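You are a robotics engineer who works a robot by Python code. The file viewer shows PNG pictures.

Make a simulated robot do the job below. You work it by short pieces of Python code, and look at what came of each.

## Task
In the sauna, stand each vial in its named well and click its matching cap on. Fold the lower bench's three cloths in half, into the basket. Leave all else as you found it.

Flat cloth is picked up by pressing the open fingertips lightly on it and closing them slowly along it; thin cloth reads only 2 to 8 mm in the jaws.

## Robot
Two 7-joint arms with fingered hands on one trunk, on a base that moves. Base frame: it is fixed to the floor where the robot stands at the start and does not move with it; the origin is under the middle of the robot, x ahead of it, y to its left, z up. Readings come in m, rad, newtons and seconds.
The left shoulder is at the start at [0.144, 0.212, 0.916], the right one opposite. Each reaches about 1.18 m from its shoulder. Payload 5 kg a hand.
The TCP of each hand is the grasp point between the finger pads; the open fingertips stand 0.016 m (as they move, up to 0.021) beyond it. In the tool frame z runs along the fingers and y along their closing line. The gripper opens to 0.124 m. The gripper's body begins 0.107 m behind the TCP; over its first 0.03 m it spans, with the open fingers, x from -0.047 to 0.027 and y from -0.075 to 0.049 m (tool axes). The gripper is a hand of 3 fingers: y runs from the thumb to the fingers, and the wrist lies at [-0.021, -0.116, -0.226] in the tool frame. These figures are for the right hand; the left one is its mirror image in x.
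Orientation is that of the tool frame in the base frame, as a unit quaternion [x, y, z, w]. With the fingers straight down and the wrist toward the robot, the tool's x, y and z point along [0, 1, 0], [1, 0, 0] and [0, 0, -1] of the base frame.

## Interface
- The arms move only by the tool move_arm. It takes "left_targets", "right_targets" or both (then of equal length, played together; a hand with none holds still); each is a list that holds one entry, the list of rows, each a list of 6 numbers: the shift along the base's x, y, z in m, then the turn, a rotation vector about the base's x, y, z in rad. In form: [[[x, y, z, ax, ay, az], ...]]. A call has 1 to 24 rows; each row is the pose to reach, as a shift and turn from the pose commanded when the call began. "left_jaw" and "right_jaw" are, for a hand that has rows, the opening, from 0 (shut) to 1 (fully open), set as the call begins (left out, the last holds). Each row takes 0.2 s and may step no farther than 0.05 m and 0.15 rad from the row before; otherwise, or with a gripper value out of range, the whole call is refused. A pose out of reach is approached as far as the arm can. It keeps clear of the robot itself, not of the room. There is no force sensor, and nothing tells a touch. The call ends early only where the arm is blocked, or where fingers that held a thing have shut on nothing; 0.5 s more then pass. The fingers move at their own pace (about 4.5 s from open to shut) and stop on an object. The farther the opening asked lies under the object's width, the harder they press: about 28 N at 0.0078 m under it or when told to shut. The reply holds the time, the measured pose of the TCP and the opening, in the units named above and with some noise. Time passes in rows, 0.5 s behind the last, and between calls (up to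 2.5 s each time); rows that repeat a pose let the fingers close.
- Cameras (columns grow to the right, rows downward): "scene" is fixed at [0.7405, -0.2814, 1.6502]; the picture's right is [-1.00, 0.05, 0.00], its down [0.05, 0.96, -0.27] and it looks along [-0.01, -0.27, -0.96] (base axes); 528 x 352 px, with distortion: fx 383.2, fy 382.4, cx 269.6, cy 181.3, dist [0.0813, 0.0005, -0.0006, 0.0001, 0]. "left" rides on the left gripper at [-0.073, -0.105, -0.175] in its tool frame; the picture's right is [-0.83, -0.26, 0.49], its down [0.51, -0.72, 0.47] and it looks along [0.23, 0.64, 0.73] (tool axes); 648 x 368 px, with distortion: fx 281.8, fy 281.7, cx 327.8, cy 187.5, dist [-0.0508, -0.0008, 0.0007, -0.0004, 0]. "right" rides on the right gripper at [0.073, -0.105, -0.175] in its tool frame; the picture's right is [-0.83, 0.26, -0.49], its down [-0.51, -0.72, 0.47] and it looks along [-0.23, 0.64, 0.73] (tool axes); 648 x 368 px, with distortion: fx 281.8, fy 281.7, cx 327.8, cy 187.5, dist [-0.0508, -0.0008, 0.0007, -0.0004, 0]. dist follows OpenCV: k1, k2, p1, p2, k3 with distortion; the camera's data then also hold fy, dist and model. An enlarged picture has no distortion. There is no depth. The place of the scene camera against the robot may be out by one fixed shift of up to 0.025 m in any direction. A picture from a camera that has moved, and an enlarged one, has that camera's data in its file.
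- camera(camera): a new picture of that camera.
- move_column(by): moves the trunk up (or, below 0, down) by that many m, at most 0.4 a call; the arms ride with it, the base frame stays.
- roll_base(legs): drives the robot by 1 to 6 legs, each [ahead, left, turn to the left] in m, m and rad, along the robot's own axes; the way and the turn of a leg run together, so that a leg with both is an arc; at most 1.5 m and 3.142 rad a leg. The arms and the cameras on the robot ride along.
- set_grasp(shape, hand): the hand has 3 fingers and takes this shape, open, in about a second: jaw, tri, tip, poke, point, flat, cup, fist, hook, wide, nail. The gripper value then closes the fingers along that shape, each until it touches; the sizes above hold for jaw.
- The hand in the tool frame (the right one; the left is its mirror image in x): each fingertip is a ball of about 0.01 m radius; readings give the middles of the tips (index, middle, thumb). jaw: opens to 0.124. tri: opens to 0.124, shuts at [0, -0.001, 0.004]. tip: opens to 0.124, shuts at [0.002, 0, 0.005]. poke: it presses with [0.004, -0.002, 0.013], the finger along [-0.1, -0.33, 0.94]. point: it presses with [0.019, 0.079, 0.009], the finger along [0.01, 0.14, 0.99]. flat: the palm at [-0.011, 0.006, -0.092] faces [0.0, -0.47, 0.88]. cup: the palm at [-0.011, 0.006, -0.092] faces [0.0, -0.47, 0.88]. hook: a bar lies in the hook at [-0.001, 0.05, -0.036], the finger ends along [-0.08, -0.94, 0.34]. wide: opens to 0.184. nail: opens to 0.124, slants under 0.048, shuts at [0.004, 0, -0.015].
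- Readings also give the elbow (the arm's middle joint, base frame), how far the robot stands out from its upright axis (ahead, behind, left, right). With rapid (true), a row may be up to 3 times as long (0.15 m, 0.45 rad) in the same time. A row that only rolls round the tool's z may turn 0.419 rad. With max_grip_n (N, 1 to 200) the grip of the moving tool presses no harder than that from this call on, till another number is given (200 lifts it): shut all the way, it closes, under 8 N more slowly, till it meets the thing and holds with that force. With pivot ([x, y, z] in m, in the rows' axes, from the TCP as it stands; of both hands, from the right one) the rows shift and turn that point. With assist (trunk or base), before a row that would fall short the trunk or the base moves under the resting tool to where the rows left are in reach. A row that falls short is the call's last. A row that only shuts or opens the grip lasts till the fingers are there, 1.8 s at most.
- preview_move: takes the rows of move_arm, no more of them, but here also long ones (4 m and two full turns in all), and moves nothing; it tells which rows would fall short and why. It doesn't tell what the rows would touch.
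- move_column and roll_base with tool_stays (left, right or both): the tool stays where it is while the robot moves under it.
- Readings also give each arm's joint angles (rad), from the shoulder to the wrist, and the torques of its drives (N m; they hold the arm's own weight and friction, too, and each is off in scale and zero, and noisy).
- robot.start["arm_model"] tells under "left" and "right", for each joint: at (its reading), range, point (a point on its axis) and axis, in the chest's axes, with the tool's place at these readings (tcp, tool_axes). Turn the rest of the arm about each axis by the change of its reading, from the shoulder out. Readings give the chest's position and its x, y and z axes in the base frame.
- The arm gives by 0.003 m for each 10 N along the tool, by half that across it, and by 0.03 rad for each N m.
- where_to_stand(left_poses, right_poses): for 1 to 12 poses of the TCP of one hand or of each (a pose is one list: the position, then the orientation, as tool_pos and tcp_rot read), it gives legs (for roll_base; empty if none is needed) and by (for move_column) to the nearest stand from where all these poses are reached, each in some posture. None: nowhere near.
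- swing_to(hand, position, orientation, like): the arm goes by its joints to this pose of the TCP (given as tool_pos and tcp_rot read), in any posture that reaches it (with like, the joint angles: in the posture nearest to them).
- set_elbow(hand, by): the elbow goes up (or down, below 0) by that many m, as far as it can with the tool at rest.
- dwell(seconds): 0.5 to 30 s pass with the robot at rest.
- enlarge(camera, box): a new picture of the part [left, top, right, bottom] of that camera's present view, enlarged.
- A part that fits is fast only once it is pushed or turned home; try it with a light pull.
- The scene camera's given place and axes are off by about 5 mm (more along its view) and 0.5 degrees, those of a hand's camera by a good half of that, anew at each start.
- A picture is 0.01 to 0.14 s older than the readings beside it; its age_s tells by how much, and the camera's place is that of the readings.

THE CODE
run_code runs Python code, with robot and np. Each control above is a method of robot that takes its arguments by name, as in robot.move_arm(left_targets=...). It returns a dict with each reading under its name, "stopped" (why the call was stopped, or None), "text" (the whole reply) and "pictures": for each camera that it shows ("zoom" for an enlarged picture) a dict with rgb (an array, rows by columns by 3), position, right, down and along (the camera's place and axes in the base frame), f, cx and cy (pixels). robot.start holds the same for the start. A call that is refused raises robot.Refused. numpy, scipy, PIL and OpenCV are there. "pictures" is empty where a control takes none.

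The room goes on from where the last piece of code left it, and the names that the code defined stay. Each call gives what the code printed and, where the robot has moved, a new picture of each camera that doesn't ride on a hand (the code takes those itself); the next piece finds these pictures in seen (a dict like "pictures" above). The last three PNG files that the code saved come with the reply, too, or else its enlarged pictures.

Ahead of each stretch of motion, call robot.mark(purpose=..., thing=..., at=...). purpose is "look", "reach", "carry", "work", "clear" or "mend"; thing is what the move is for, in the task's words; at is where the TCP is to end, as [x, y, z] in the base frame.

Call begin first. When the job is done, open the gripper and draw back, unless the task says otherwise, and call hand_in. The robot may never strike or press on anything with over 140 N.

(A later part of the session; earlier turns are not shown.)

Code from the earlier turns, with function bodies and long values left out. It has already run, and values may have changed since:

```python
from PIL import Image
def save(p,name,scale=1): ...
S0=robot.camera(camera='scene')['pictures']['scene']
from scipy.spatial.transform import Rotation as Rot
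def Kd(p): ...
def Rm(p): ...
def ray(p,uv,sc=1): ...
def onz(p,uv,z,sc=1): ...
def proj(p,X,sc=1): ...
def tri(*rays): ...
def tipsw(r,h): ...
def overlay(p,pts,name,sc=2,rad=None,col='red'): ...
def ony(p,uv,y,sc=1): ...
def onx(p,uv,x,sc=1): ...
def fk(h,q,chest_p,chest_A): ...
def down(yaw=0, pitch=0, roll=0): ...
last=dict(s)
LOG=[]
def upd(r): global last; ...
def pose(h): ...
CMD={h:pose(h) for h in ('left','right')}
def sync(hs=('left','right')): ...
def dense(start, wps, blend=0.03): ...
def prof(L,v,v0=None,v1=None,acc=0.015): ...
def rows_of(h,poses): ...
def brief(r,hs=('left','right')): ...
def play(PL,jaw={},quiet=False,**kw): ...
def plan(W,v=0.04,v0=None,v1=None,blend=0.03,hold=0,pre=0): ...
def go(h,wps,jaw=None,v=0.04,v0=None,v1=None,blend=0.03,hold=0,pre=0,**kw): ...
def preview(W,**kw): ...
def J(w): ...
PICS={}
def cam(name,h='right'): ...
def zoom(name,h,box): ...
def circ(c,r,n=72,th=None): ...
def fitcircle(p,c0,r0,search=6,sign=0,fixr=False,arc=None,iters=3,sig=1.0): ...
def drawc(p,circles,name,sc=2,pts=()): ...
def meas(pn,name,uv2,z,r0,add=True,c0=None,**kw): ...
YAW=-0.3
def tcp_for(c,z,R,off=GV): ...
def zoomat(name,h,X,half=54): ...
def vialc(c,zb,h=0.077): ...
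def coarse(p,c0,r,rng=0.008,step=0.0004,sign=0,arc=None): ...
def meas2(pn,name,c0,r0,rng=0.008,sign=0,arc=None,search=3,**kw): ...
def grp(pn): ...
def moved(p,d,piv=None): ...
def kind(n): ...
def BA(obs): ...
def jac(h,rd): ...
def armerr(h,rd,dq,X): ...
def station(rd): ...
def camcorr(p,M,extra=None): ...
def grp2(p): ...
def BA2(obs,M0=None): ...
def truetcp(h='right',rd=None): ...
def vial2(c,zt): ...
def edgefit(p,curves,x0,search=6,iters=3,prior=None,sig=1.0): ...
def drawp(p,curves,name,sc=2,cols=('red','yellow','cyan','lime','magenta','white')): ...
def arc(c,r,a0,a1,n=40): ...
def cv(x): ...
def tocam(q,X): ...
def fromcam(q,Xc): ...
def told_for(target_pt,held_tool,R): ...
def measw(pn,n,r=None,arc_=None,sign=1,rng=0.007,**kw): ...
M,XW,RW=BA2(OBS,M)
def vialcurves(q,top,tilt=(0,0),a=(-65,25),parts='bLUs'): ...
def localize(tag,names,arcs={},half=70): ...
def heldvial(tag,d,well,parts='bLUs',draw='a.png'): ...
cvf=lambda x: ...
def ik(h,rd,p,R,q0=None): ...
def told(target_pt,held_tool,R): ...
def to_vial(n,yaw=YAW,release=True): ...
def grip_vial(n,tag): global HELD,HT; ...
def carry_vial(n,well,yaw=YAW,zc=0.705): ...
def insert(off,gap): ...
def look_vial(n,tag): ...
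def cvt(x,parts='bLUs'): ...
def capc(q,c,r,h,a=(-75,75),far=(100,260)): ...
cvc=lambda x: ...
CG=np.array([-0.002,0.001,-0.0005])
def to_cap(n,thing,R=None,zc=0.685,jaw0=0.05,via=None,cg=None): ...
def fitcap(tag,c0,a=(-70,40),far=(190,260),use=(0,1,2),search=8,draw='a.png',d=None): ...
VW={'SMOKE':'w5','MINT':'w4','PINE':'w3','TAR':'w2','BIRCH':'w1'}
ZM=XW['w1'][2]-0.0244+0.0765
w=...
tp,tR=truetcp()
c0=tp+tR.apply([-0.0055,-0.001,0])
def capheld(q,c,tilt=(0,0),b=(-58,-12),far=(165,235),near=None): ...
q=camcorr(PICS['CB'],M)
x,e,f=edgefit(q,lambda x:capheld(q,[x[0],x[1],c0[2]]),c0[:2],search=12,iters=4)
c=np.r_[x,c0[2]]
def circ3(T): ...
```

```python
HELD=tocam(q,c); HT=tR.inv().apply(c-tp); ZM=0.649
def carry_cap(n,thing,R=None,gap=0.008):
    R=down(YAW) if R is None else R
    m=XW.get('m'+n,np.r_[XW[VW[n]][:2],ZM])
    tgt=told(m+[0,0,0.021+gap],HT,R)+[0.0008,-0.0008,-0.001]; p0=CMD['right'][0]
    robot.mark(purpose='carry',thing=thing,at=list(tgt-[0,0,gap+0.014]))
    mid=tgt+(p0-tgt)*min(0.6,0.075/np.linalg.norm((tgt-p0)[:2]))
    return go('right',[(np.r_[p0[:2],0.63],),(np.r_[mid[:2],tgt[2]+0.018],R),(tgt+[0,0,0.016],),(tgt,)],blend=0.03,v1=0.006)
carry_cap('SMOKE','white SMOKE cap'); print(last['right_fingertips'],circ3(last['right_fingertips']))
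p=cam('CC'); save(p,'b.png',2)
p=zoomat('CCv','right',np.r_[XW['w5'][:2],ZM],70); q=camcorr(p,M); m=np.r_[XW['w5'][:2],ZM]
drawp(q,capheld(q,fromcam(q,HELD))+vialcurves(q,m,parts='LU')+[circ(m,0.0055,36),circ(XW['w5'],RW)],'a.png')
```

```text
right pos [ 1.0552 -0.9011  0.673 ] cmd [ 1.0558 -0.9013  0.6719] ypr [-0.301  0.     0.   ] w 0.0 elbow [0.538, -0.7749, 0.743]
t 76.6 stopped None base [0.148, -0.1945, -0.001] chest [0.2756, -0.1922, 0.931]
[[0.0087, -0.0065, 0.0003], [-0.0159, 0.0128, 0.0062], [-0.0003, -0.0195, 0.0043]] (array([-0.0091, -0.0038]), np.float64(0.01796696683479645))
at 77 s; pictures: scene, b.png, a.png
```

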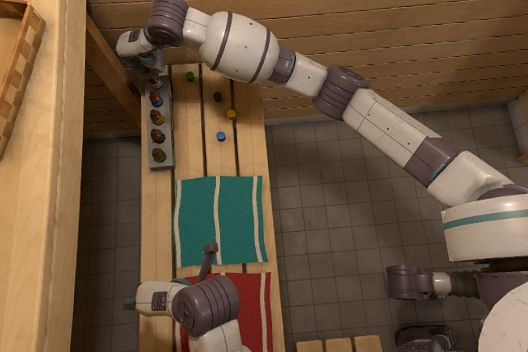

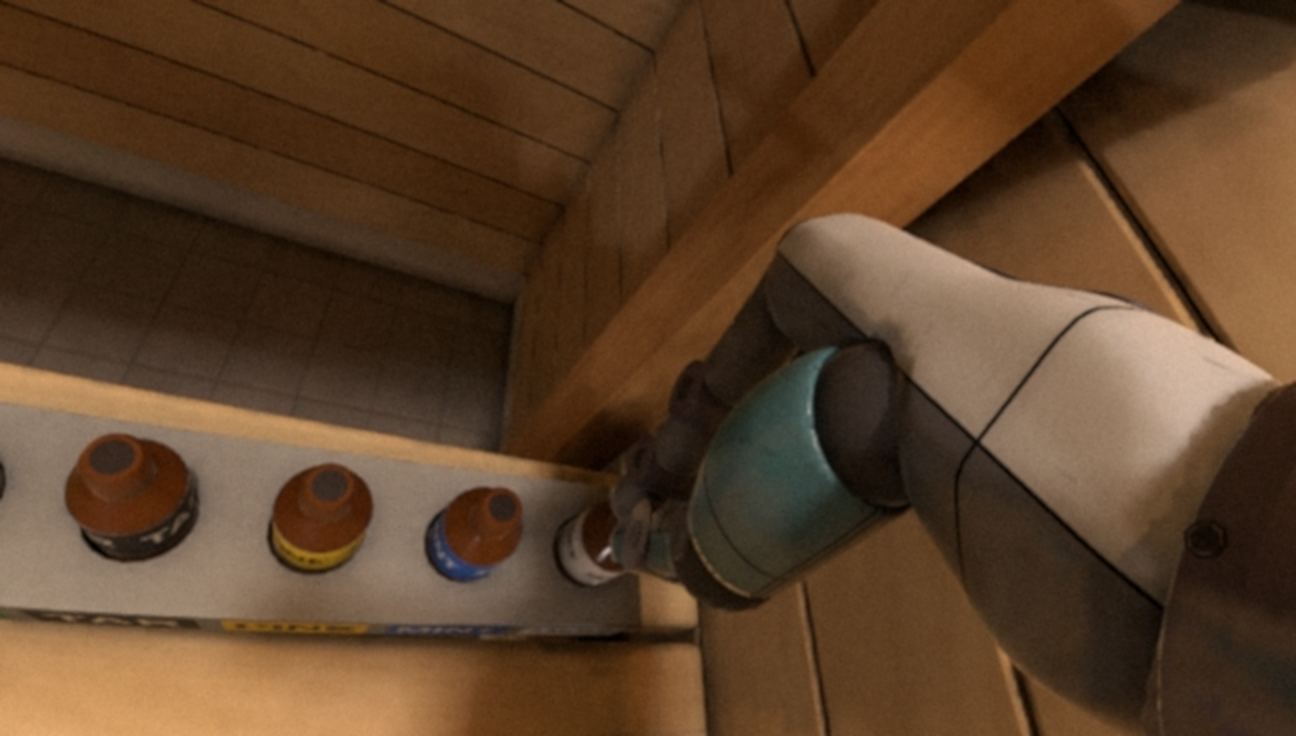

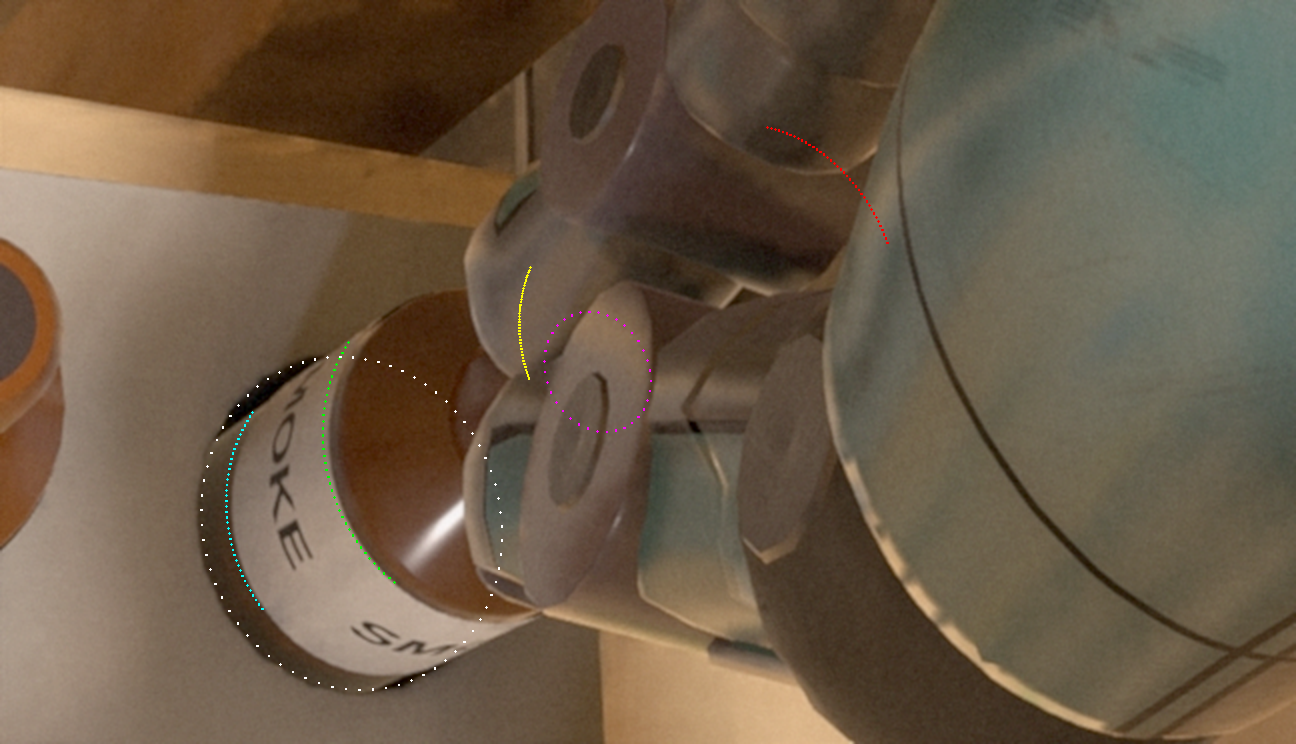

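```python
save(zoomat('tmp','scene',[1.055,-0.91,0.67],44),'a.png',2)
save(zoom('tmp','scene',[120,30,330,190]),'b.png',2)
save(cam('tmp','left'),'c.png',2)
print(LOG[-1]); r=robot.camera(camera='right'); print(r['text'])
```

```text
t: 76.6
left_tool_pos: [0.9622, -0.2959, 0.7241]
left_tcp_rot: [0.705, 0.709, 0.002, 0.002]
left_width: 0.1239
left_shape: jaw
left_fingertips: [[-0.0089, 0.0711, 0.0042], [0.0161, 0.0711, 0.0051], [-0.0002, -0.0715, 0.0021]]
left_joint angles: [2.147, 0.33, -1.265, 1.799, 0.784, -1.702, 1.292]
left_joint torques: [42.71, -1.71, 6.23, -0.02, -1.72, 0.51, -0.16]
left_elbow: [0.7469, 0.141, 0.8348]
right_tool_pos: [1.0552, -0.9011, 0.673]
right_tcp_rot: [0.805, 0.593, 0.0, 0.0]
right_width: 0.0
right_shape: jaw
right_fingertips: [[0.0087, -0.0065, 0.0003], [-0.0159, 0.0128, 0.0062], [-0.0003, -0.0195, 0.0043]]
right_joint angles: [1.625, 0.904, -0.222, 1.161, 0.766, -1.34, 0.087]
right_joint torques: [32.39, 25.89, 12.07, 11.92, -0.18, 1.37, 0.38]
right_elbow: [0.538, -0.7749, 0.743]
right joints allow a turn about the tool's z of: [1.92, -1.047]
trunk travel left (down, up): [-0.117, 0.447]
robot x, y, heading: [0.148, -0.1945, -0.001]
stands out: [0.97, 0.3, 0.41, 0.76]
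chest position: [0.2756, -0.1922, 0.931]
chest axes: [[0.7128, -0.0012, -0.7014], [0.0017, 1.0, 0.0], [0.7014, -0.0011, 0.7128]]
taken
at 77 s; pictures: a.png, b.png, c.png
```

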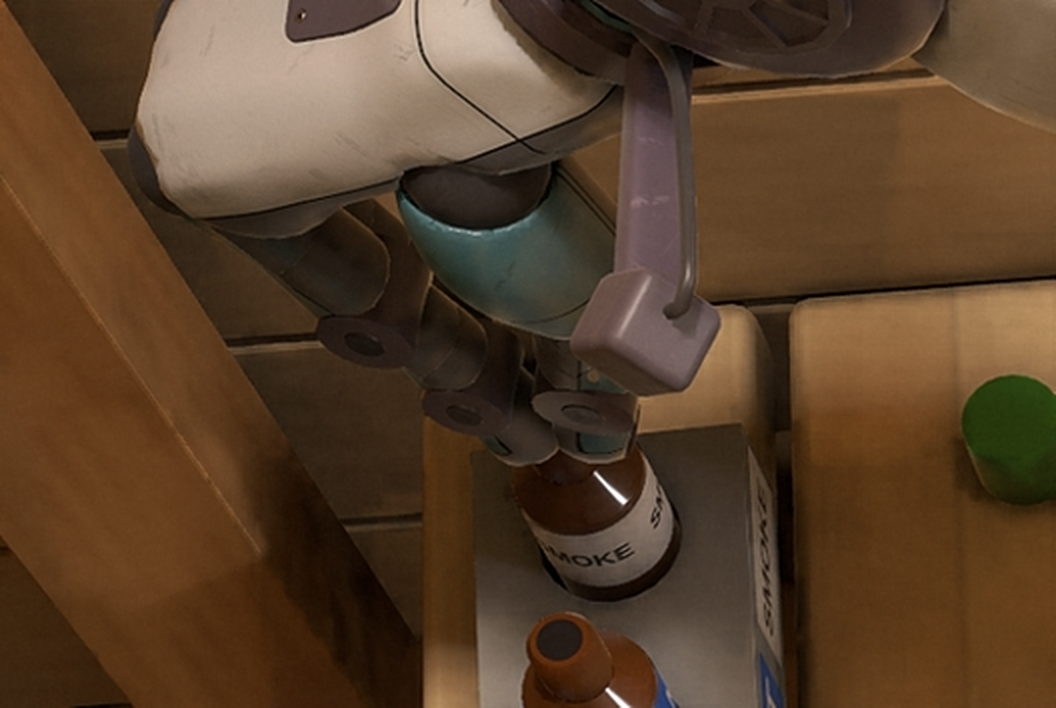

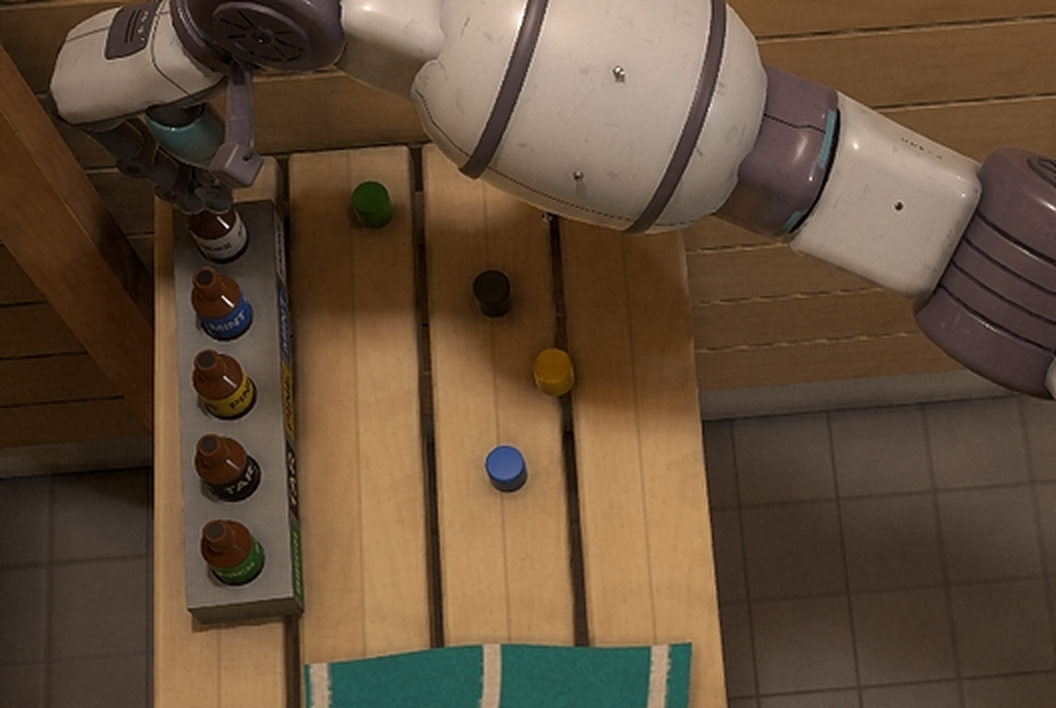

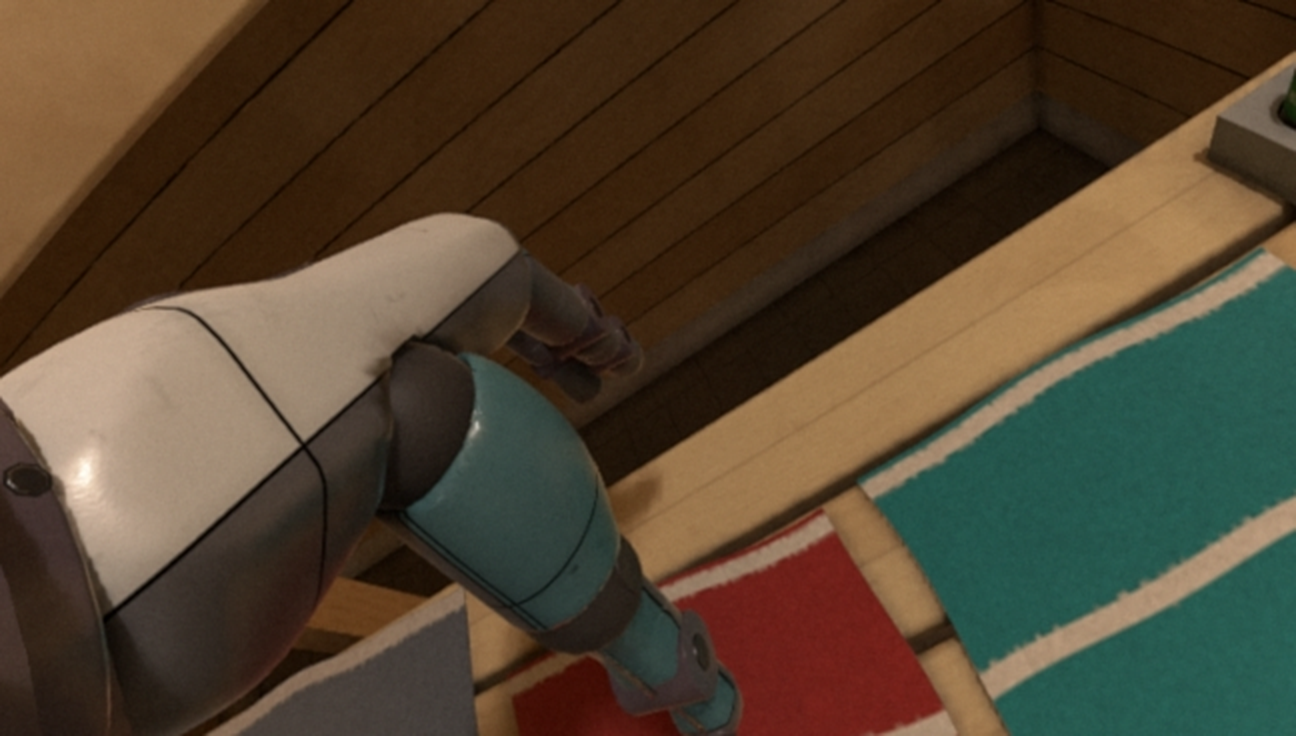

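```python
def avg(h,box,n=6):
    ps=[zoom('tmp',h,box) for i in range(n)]; p=dict(ps[0]); p['rgb']=np.mean([np.asarray(x['rgb'],float) for x in ps],0); return p
def bright(p,name,crop=None,sc=3,g=0.55):
    a=np.asarray(p['rgb'],float)
    if crop: a=a[crop[1]:crop[3],crop[0]:crop[2]]
    a=255*np.clip(a/np.percentile(a,99),0,1)**g; im=Image.fromarray(a.astype(np.uint8)); im.resize((im.width*sc,im.height*sc),Image.LANCZOS).save(name)
u,v=proj(S0,[1.055,-0.90,0.67])[0]
pa=avg('scene',[u-44,v-29,u+44,v+29]); bright(pa,'a.png',(180,100,380,280),6)
pb=avg('right',[285,210,393,290]); bright(pb,'b.png',None,2)
pc=cam('tmp','scene'); bright(pc,'c.png',None,3,0.7)
```

```text
at 77 s; pictures: a.png, b.png, c.png
```

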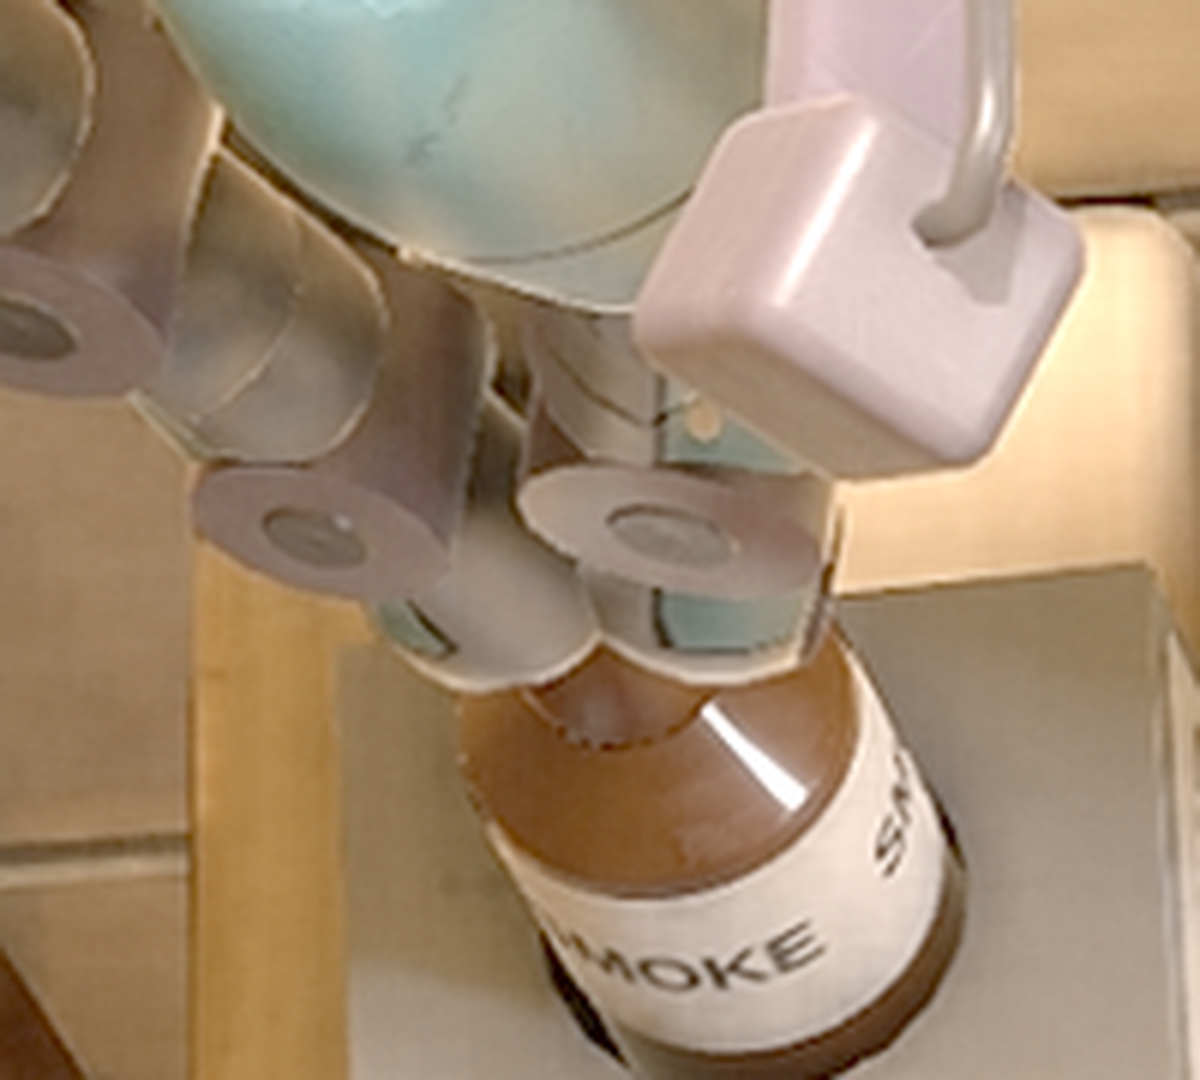

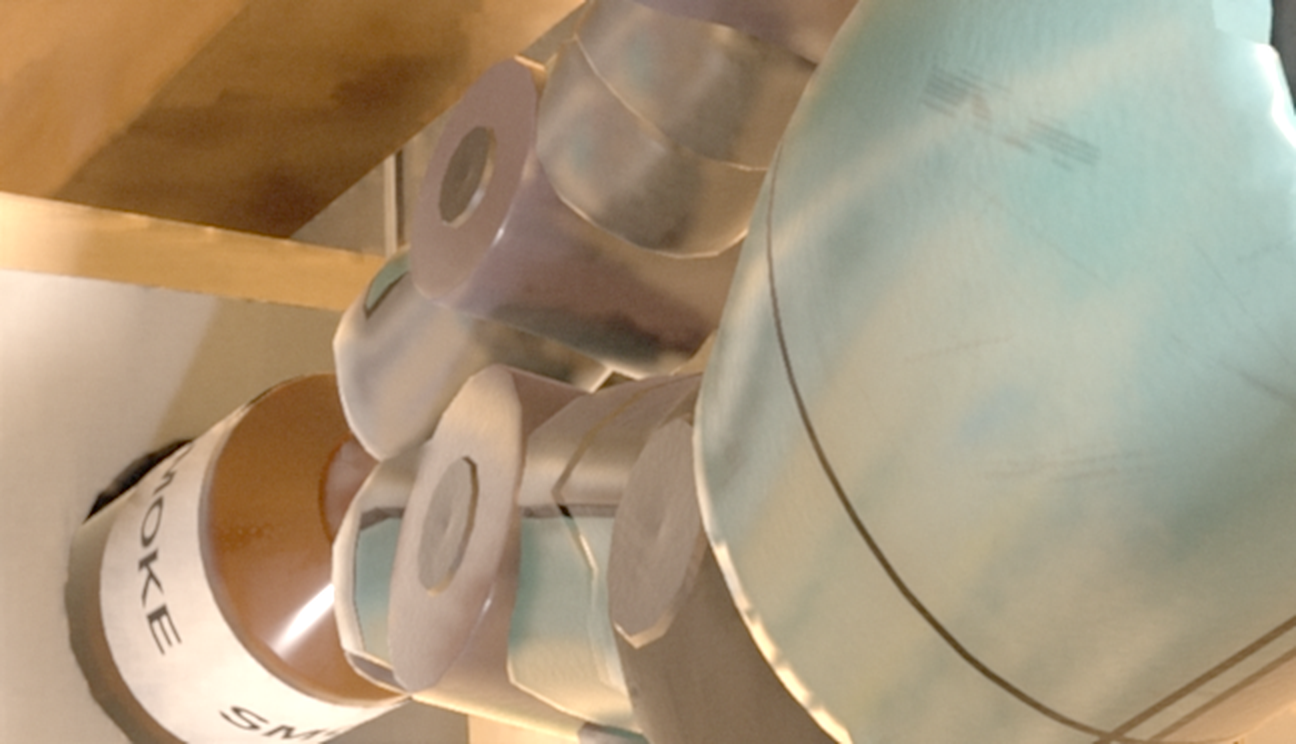

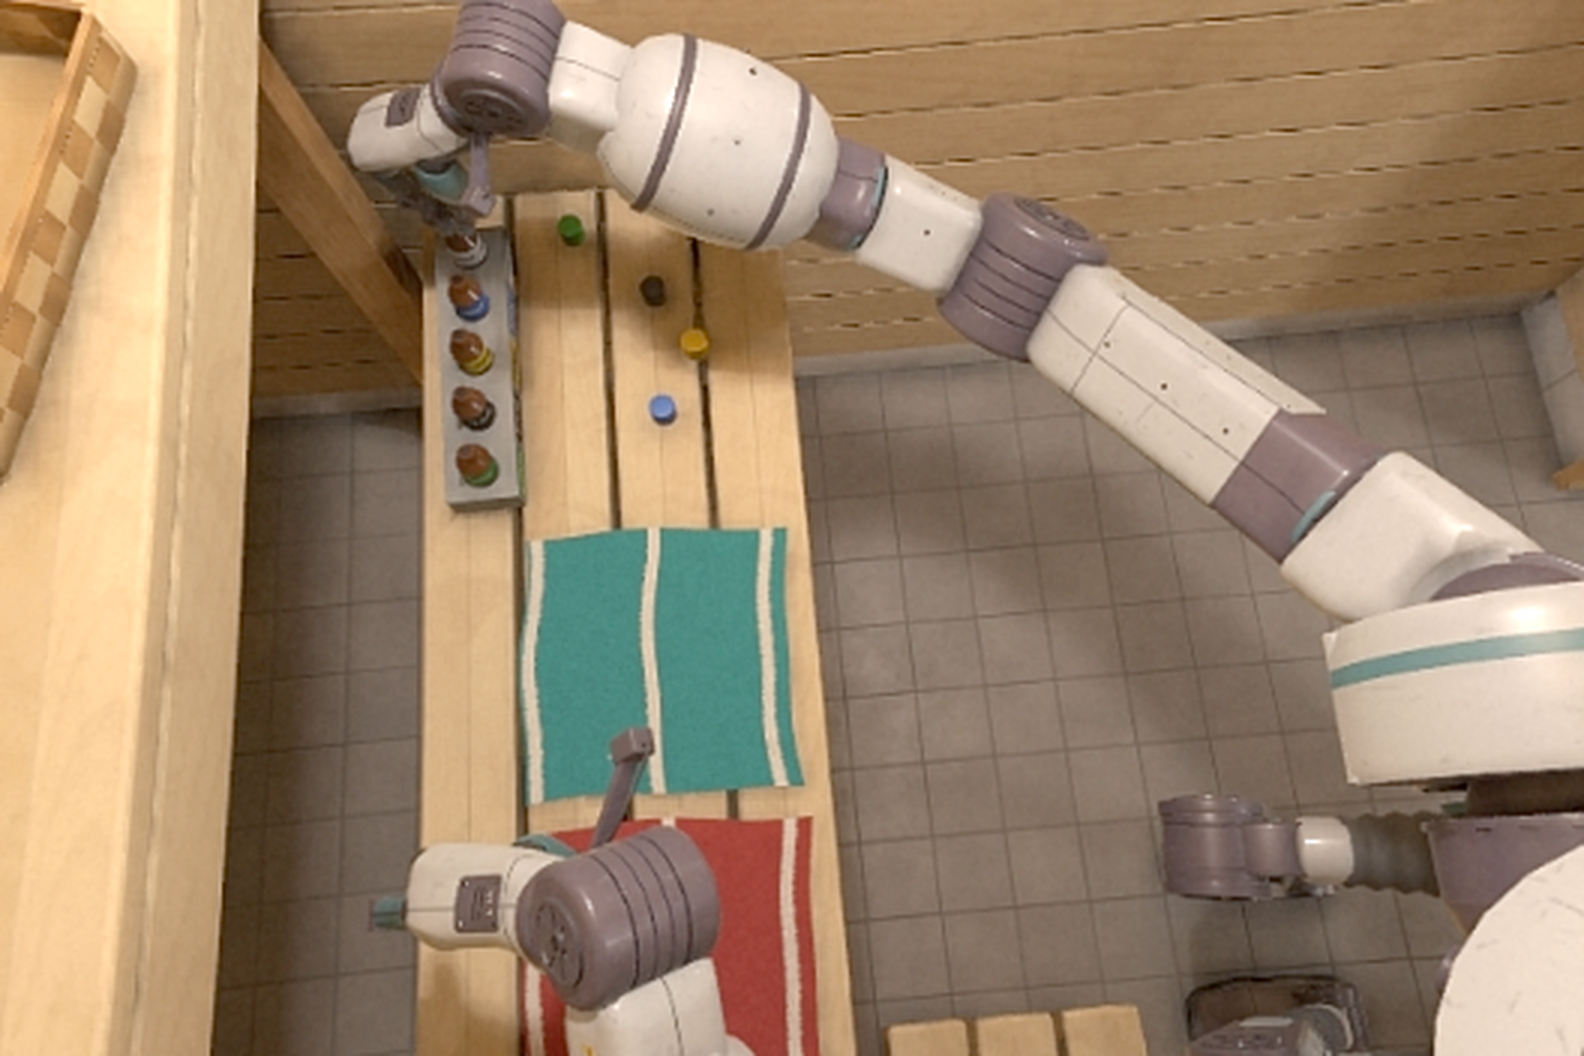

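```python
robot.mark(purpose='mend',thing='white SMOKE cap',at=[0.93,-0.67,0.62])
p0=CMD['right'][0]
r=go('right',[(p0+[-0.02,0.005,0.012],),(np.array([0.96,-0.86,0.675]),),(np.array([0.93,-0.67,0.62]),down(0.0))],v=0.025)
print(last['right_fingertips'])
save(zoom('tmp','scene',[120,30,330,190]),'b.png',2)
save(cam('tmp','right'),'c.png',2)
```

```text
right pos [ 0.9291 -0.6694  0.621 ] cmd [ 0.93 -0.67  0.62] ypr [-0.003  0.003 -0.   ] w 0.0 elbow [0.42, -0.7991, 0.6771]
t 79.9 stopped None base [0.148, -0.1945, -0.001] chest [0.2756, -0.1923, 0.9309]
[[0.0087, -0.0065, 0.0003], [-0.0162, 0.0127, 0.0068], [-0.0003, -0.0195, 0.0043]]
at 80 s; pictures: scene, b.png, c.png
```

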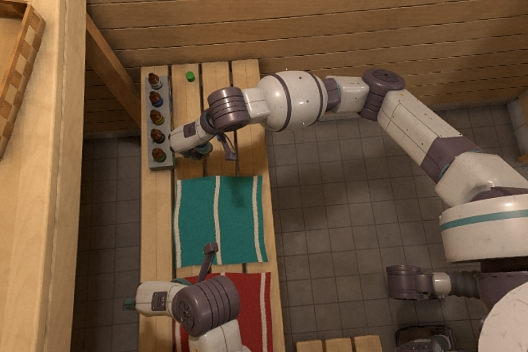

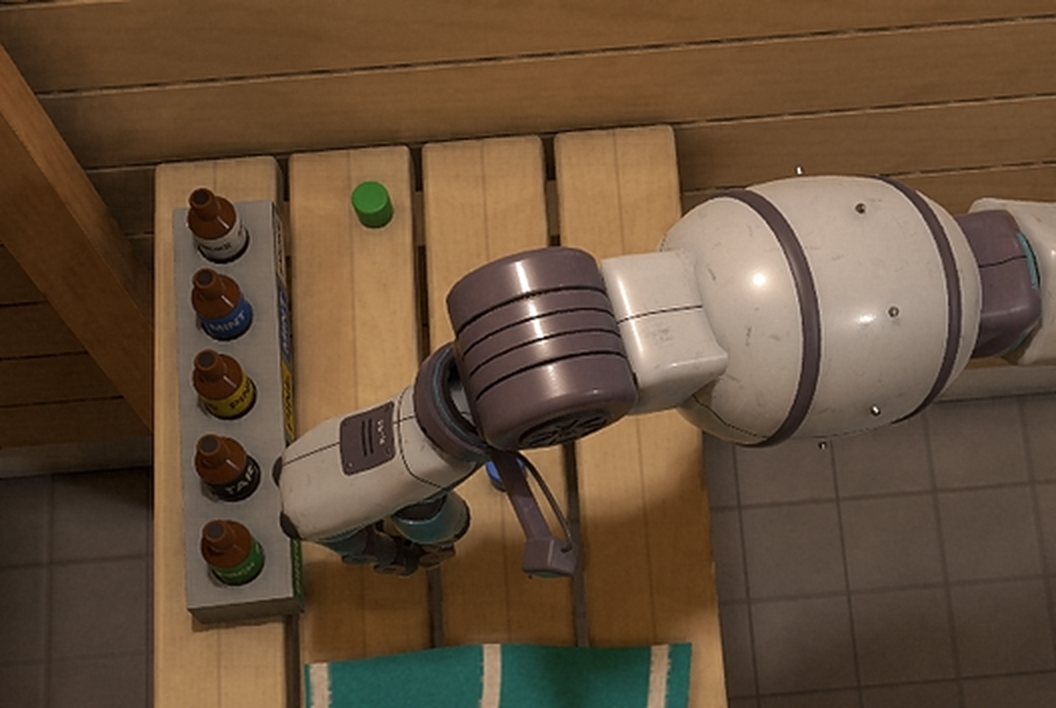

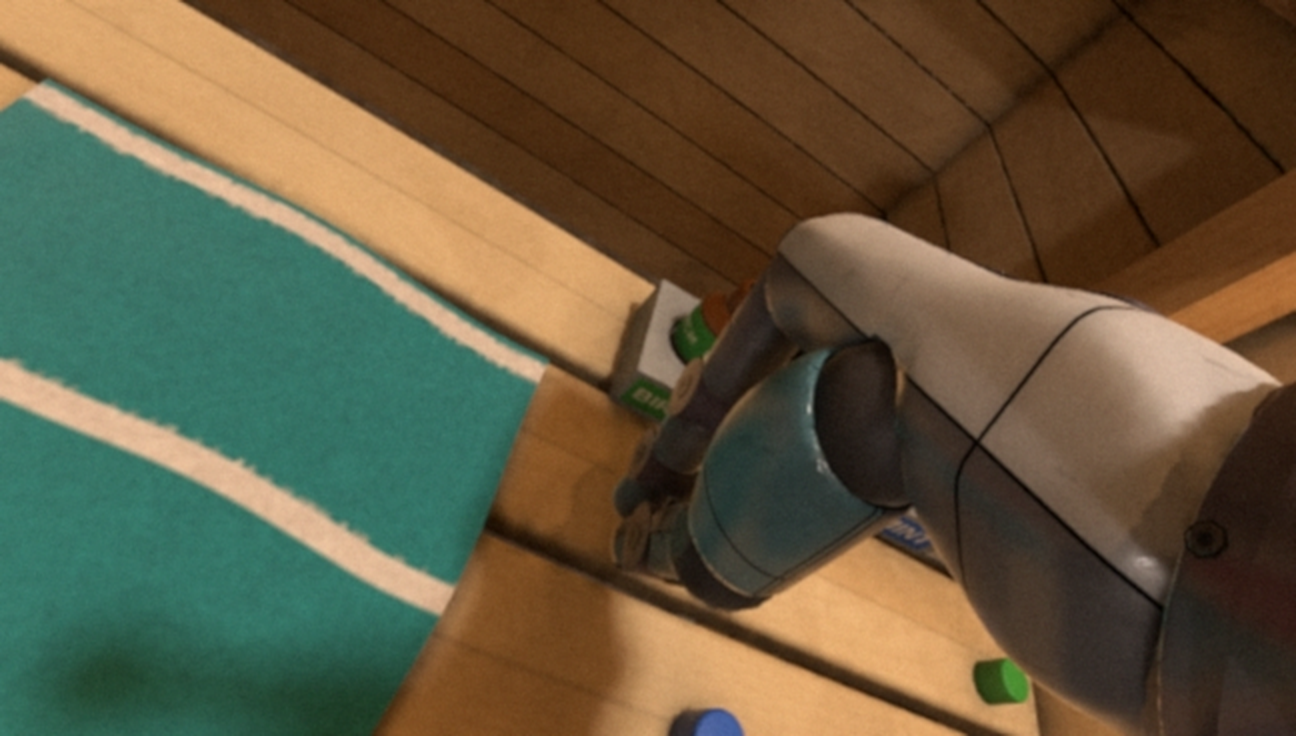

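```python
u,v=proj(S0,[0.93,-0.665,0.62])[0]
pa=avg('scene',[u-44,v-29,u+44,v+29]); bright(pa,'a.png',(170,90,370,270),6)
pb=avg('right',[265,210,373,290]); bright(pb,'b.png',None,2)
pc=cam('tmp','scene'); bright(pc,'c.png',None,3,0.7)
```

```text
at 80 s; pictures: a.png, b.png, c.png
```

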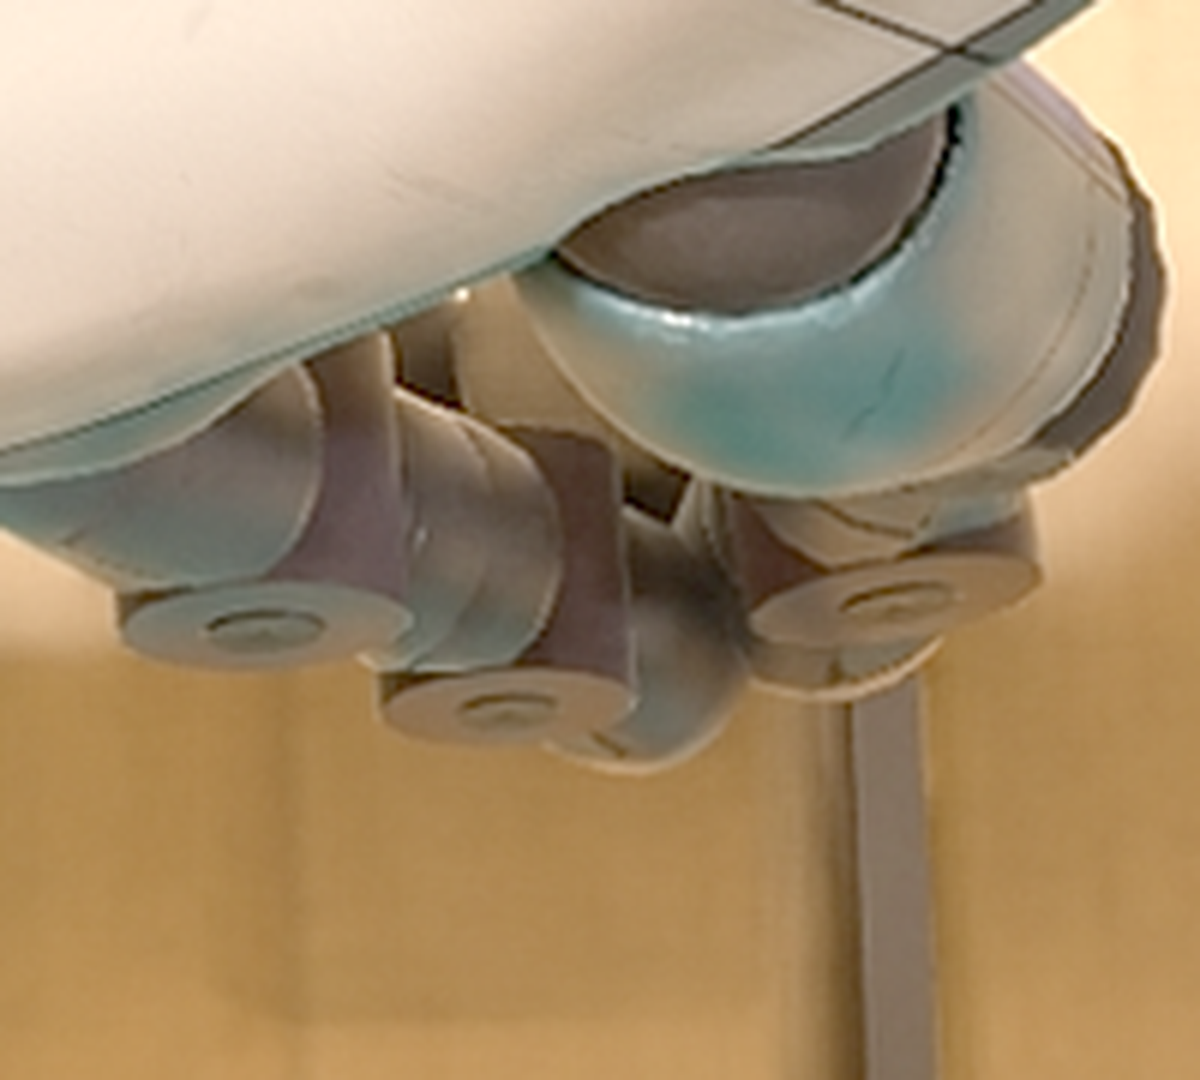

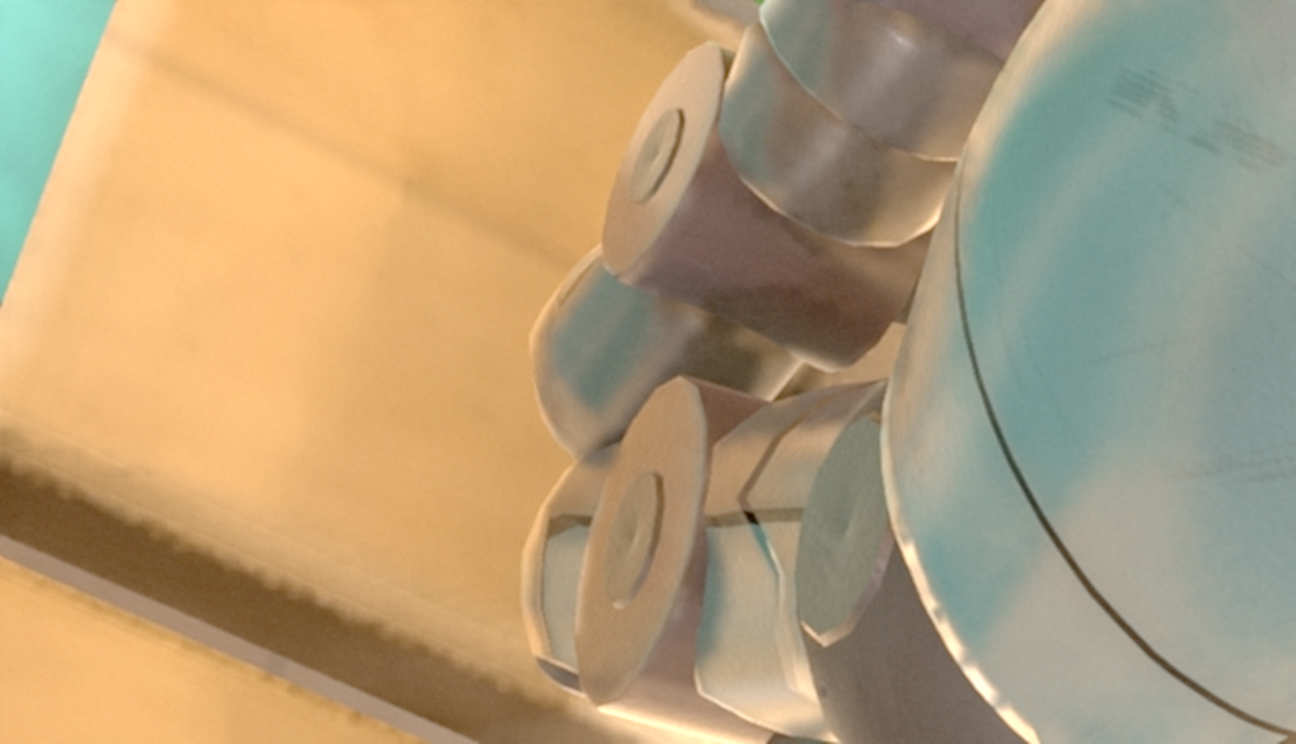

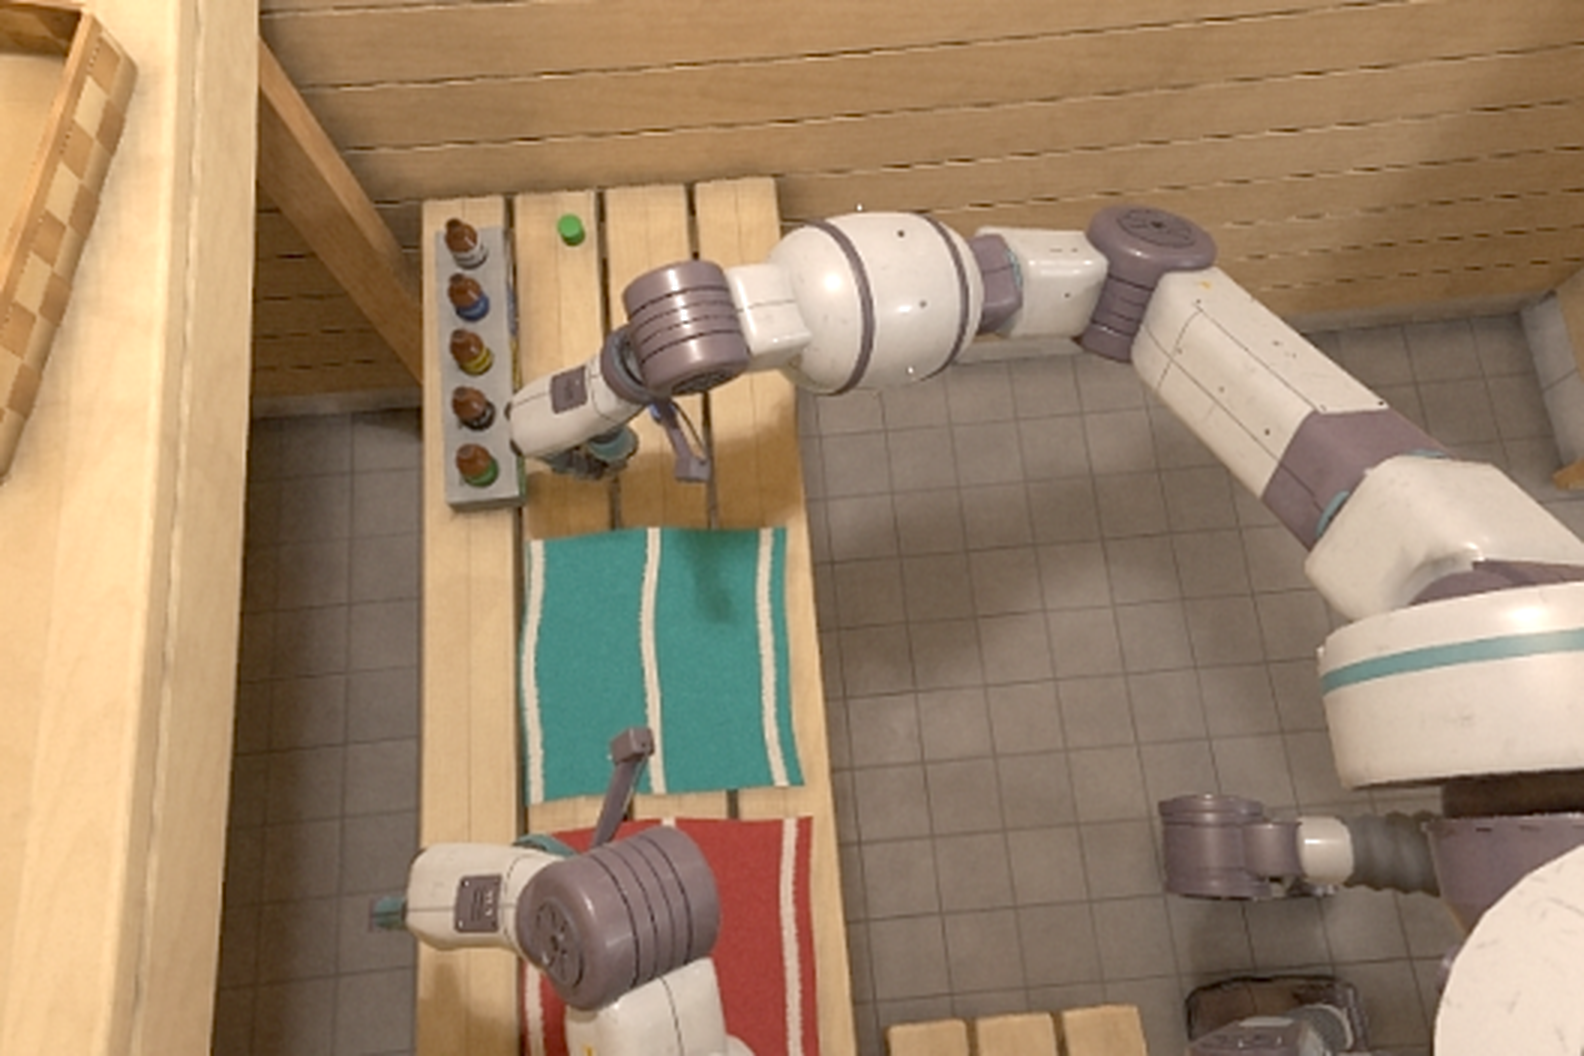

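```python
robot.mark(purpose='mend',thing='white SMOKE cap',at=[0.868,-0.657,0.579])
r=go('right',[(np.array([0.868,-0.657,0.60]),down(-0.15)),(np.array([0.868,-0.657,0.579]),)],v=0.02,v1=0.004)
print(last['right_fingertips'])
r=go('right',[(CMD['right'][0],)],jaw=J(0.045),max_grip_n=12)
print(last['right_fingertips'])
p=zoomat('CD','right',[0.866,-0.665,0.57],80); save(p,'a.png',2)
save(zoom('tmp','scene',[160,110,270,185]),'b.png',2)
```

```text
right pos [ 0.8671 -0.6566  0.58  ] cmd [ 0.868 -0.657  0.579] ypr [-0.147  0.002  0.001] w 0.0 elbow [0.3559, -0.805, 0.662]
t 81.6 stopped None base [0.148, -0.1945, -0.001] chest [0.2756, -0.1922, 0.931]
[[0.0087, -0.0065, 0.0003], [-0.015, 0.0134, 0.0078], [-0.0003, -0.0195, 0.0043]]
right pos [ 0.8672 -0.6566  0.58  ] cmd [ 0.868 -0.657  0.579] ypr [-0.147  0.002  0.001] w 0.0455 elbow [0.3572, -0.8049, 0.6621]
t 83.4 stopped None base [0.148, -0.1945, -0.001] chest [0.2756, -0.1922, 0.9309]
[[0.0086, 0.0312, 0.0056], [-0.0147, 0.0319, 0.0056], [0.0005, -0.0355, 0.0038]]
at 83 s; pictures: scene, a.png, b.png
```

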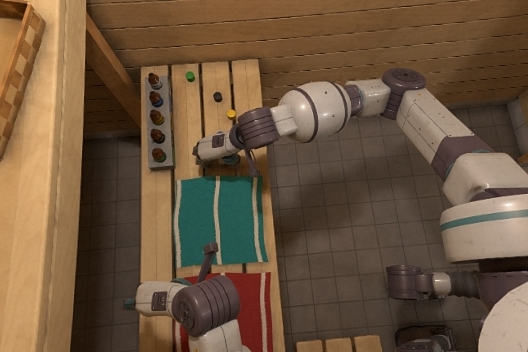

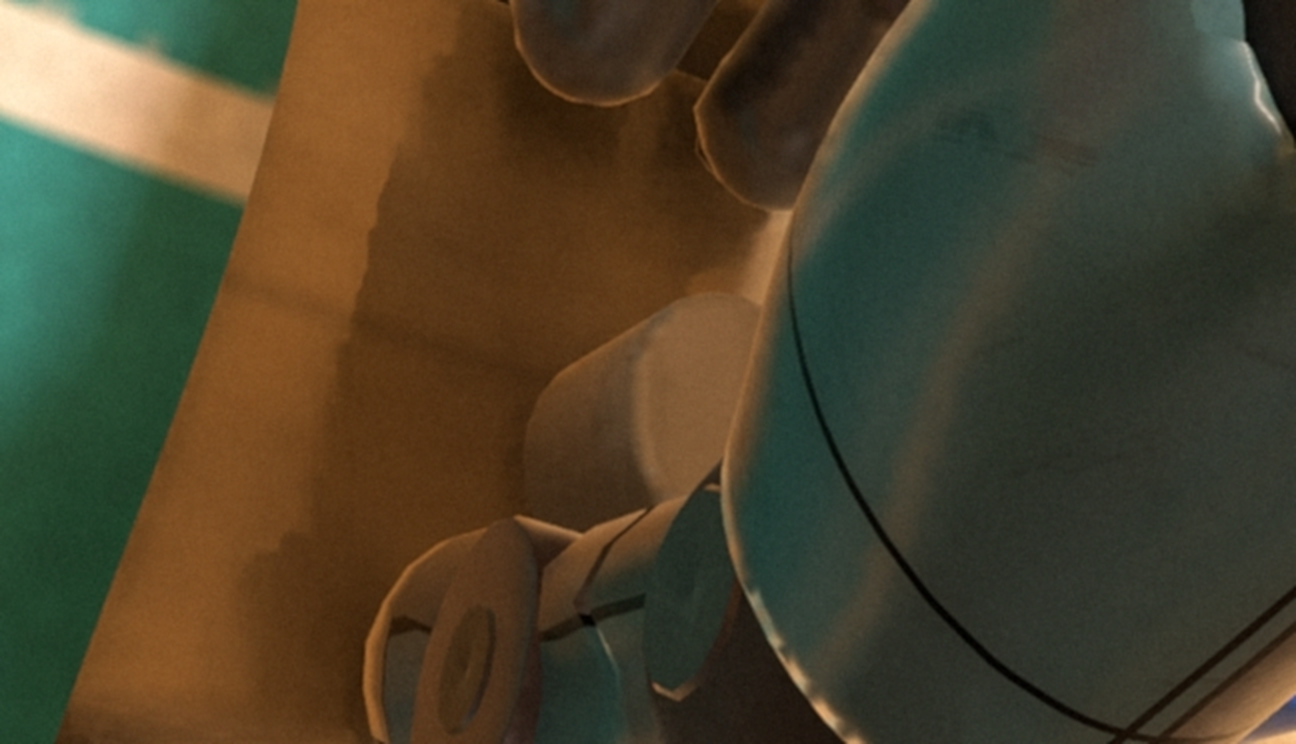

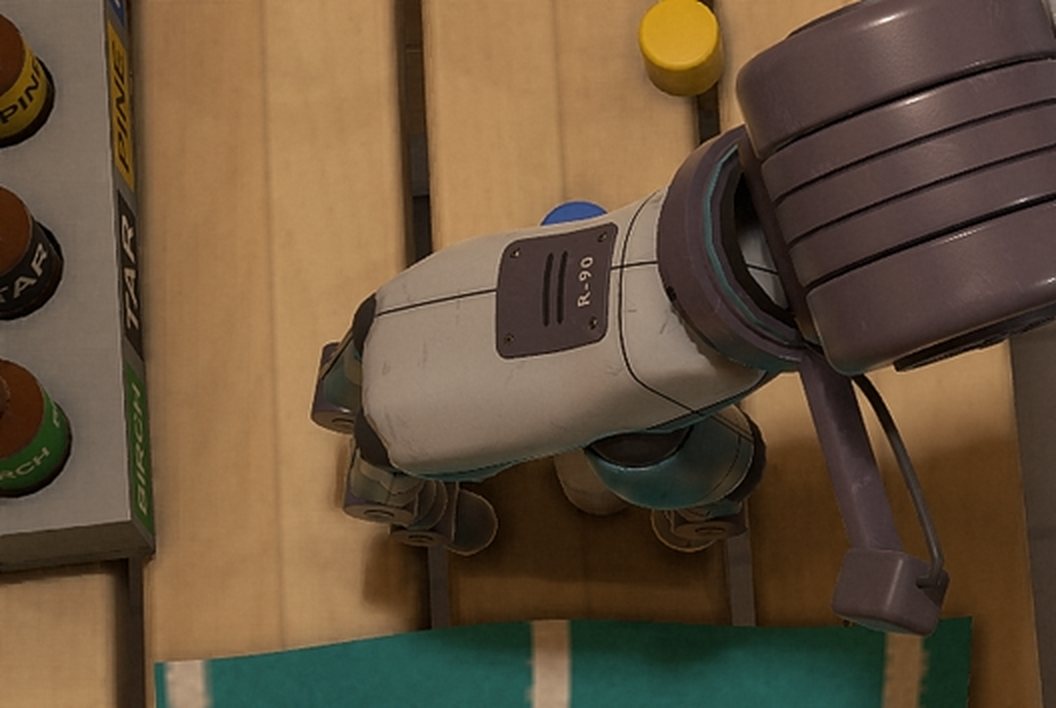

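```python
q=camcorr(PICS['CD'],M); z=XW['cw'][2]
c0=onz(q,(748,412),z,2)
cv=lambda x:[c for i,c in enumerate(capc(q,[x[0],x[1],z],0.0127,0.021,(-70,-15),(215,262))) if i in (0,1,2)]
x,e,f=edgefit(q,cv,c0[:2],search=14,iters=5); c=np.r_[x,z]; tp,tR=truetcp(); print(c,e,f,tR.inv().apply(c-tp)); drawp(q,cv(x),'b.png')
XW['cw2']=c
if f>0.6:
    g=told(c,np.array([-0.004,0.002,-0.002]),down(YAW))+[0.0008,-0.0007,-0.001]; print(g)
    robot.mark(purpose='mend',thing='white SMOKE cap',at=list(g))
    p0=CMD['right'][0]
    r=go('right',[(np.r_[g[:2],p0[2]],down(YAW)),(g,)],v=0.012,blend=0.002)
    c,q,f=fitcap('CE',c)
```

```text
[ 0.8619 -0.6723  0.5815] 0.3678221800172018 0.76 [-0.0167 -0.004   0.001 ]
[ 0.8609 -0.6688  0.5759]
right pos [ 0.8598 -0.6682  0.5774] cmd [ 0.8609 -0.6688  0.5759] ypr [-0.294  0.004  0.005] w 0.0451 elbow [0.352, -0.801, 0.6551]
t 84.9 stopped None base [0.148, -0.1945, -0.001] chest [0.2755, -0.1921, 0.931]
cap [ 0.8615 -0.6724  0.5815] in tool [-0.0041  0.0018 -0.0015] e 0.40 in 0.80
at 85 s; pictures: scene, b.png, a.png
```

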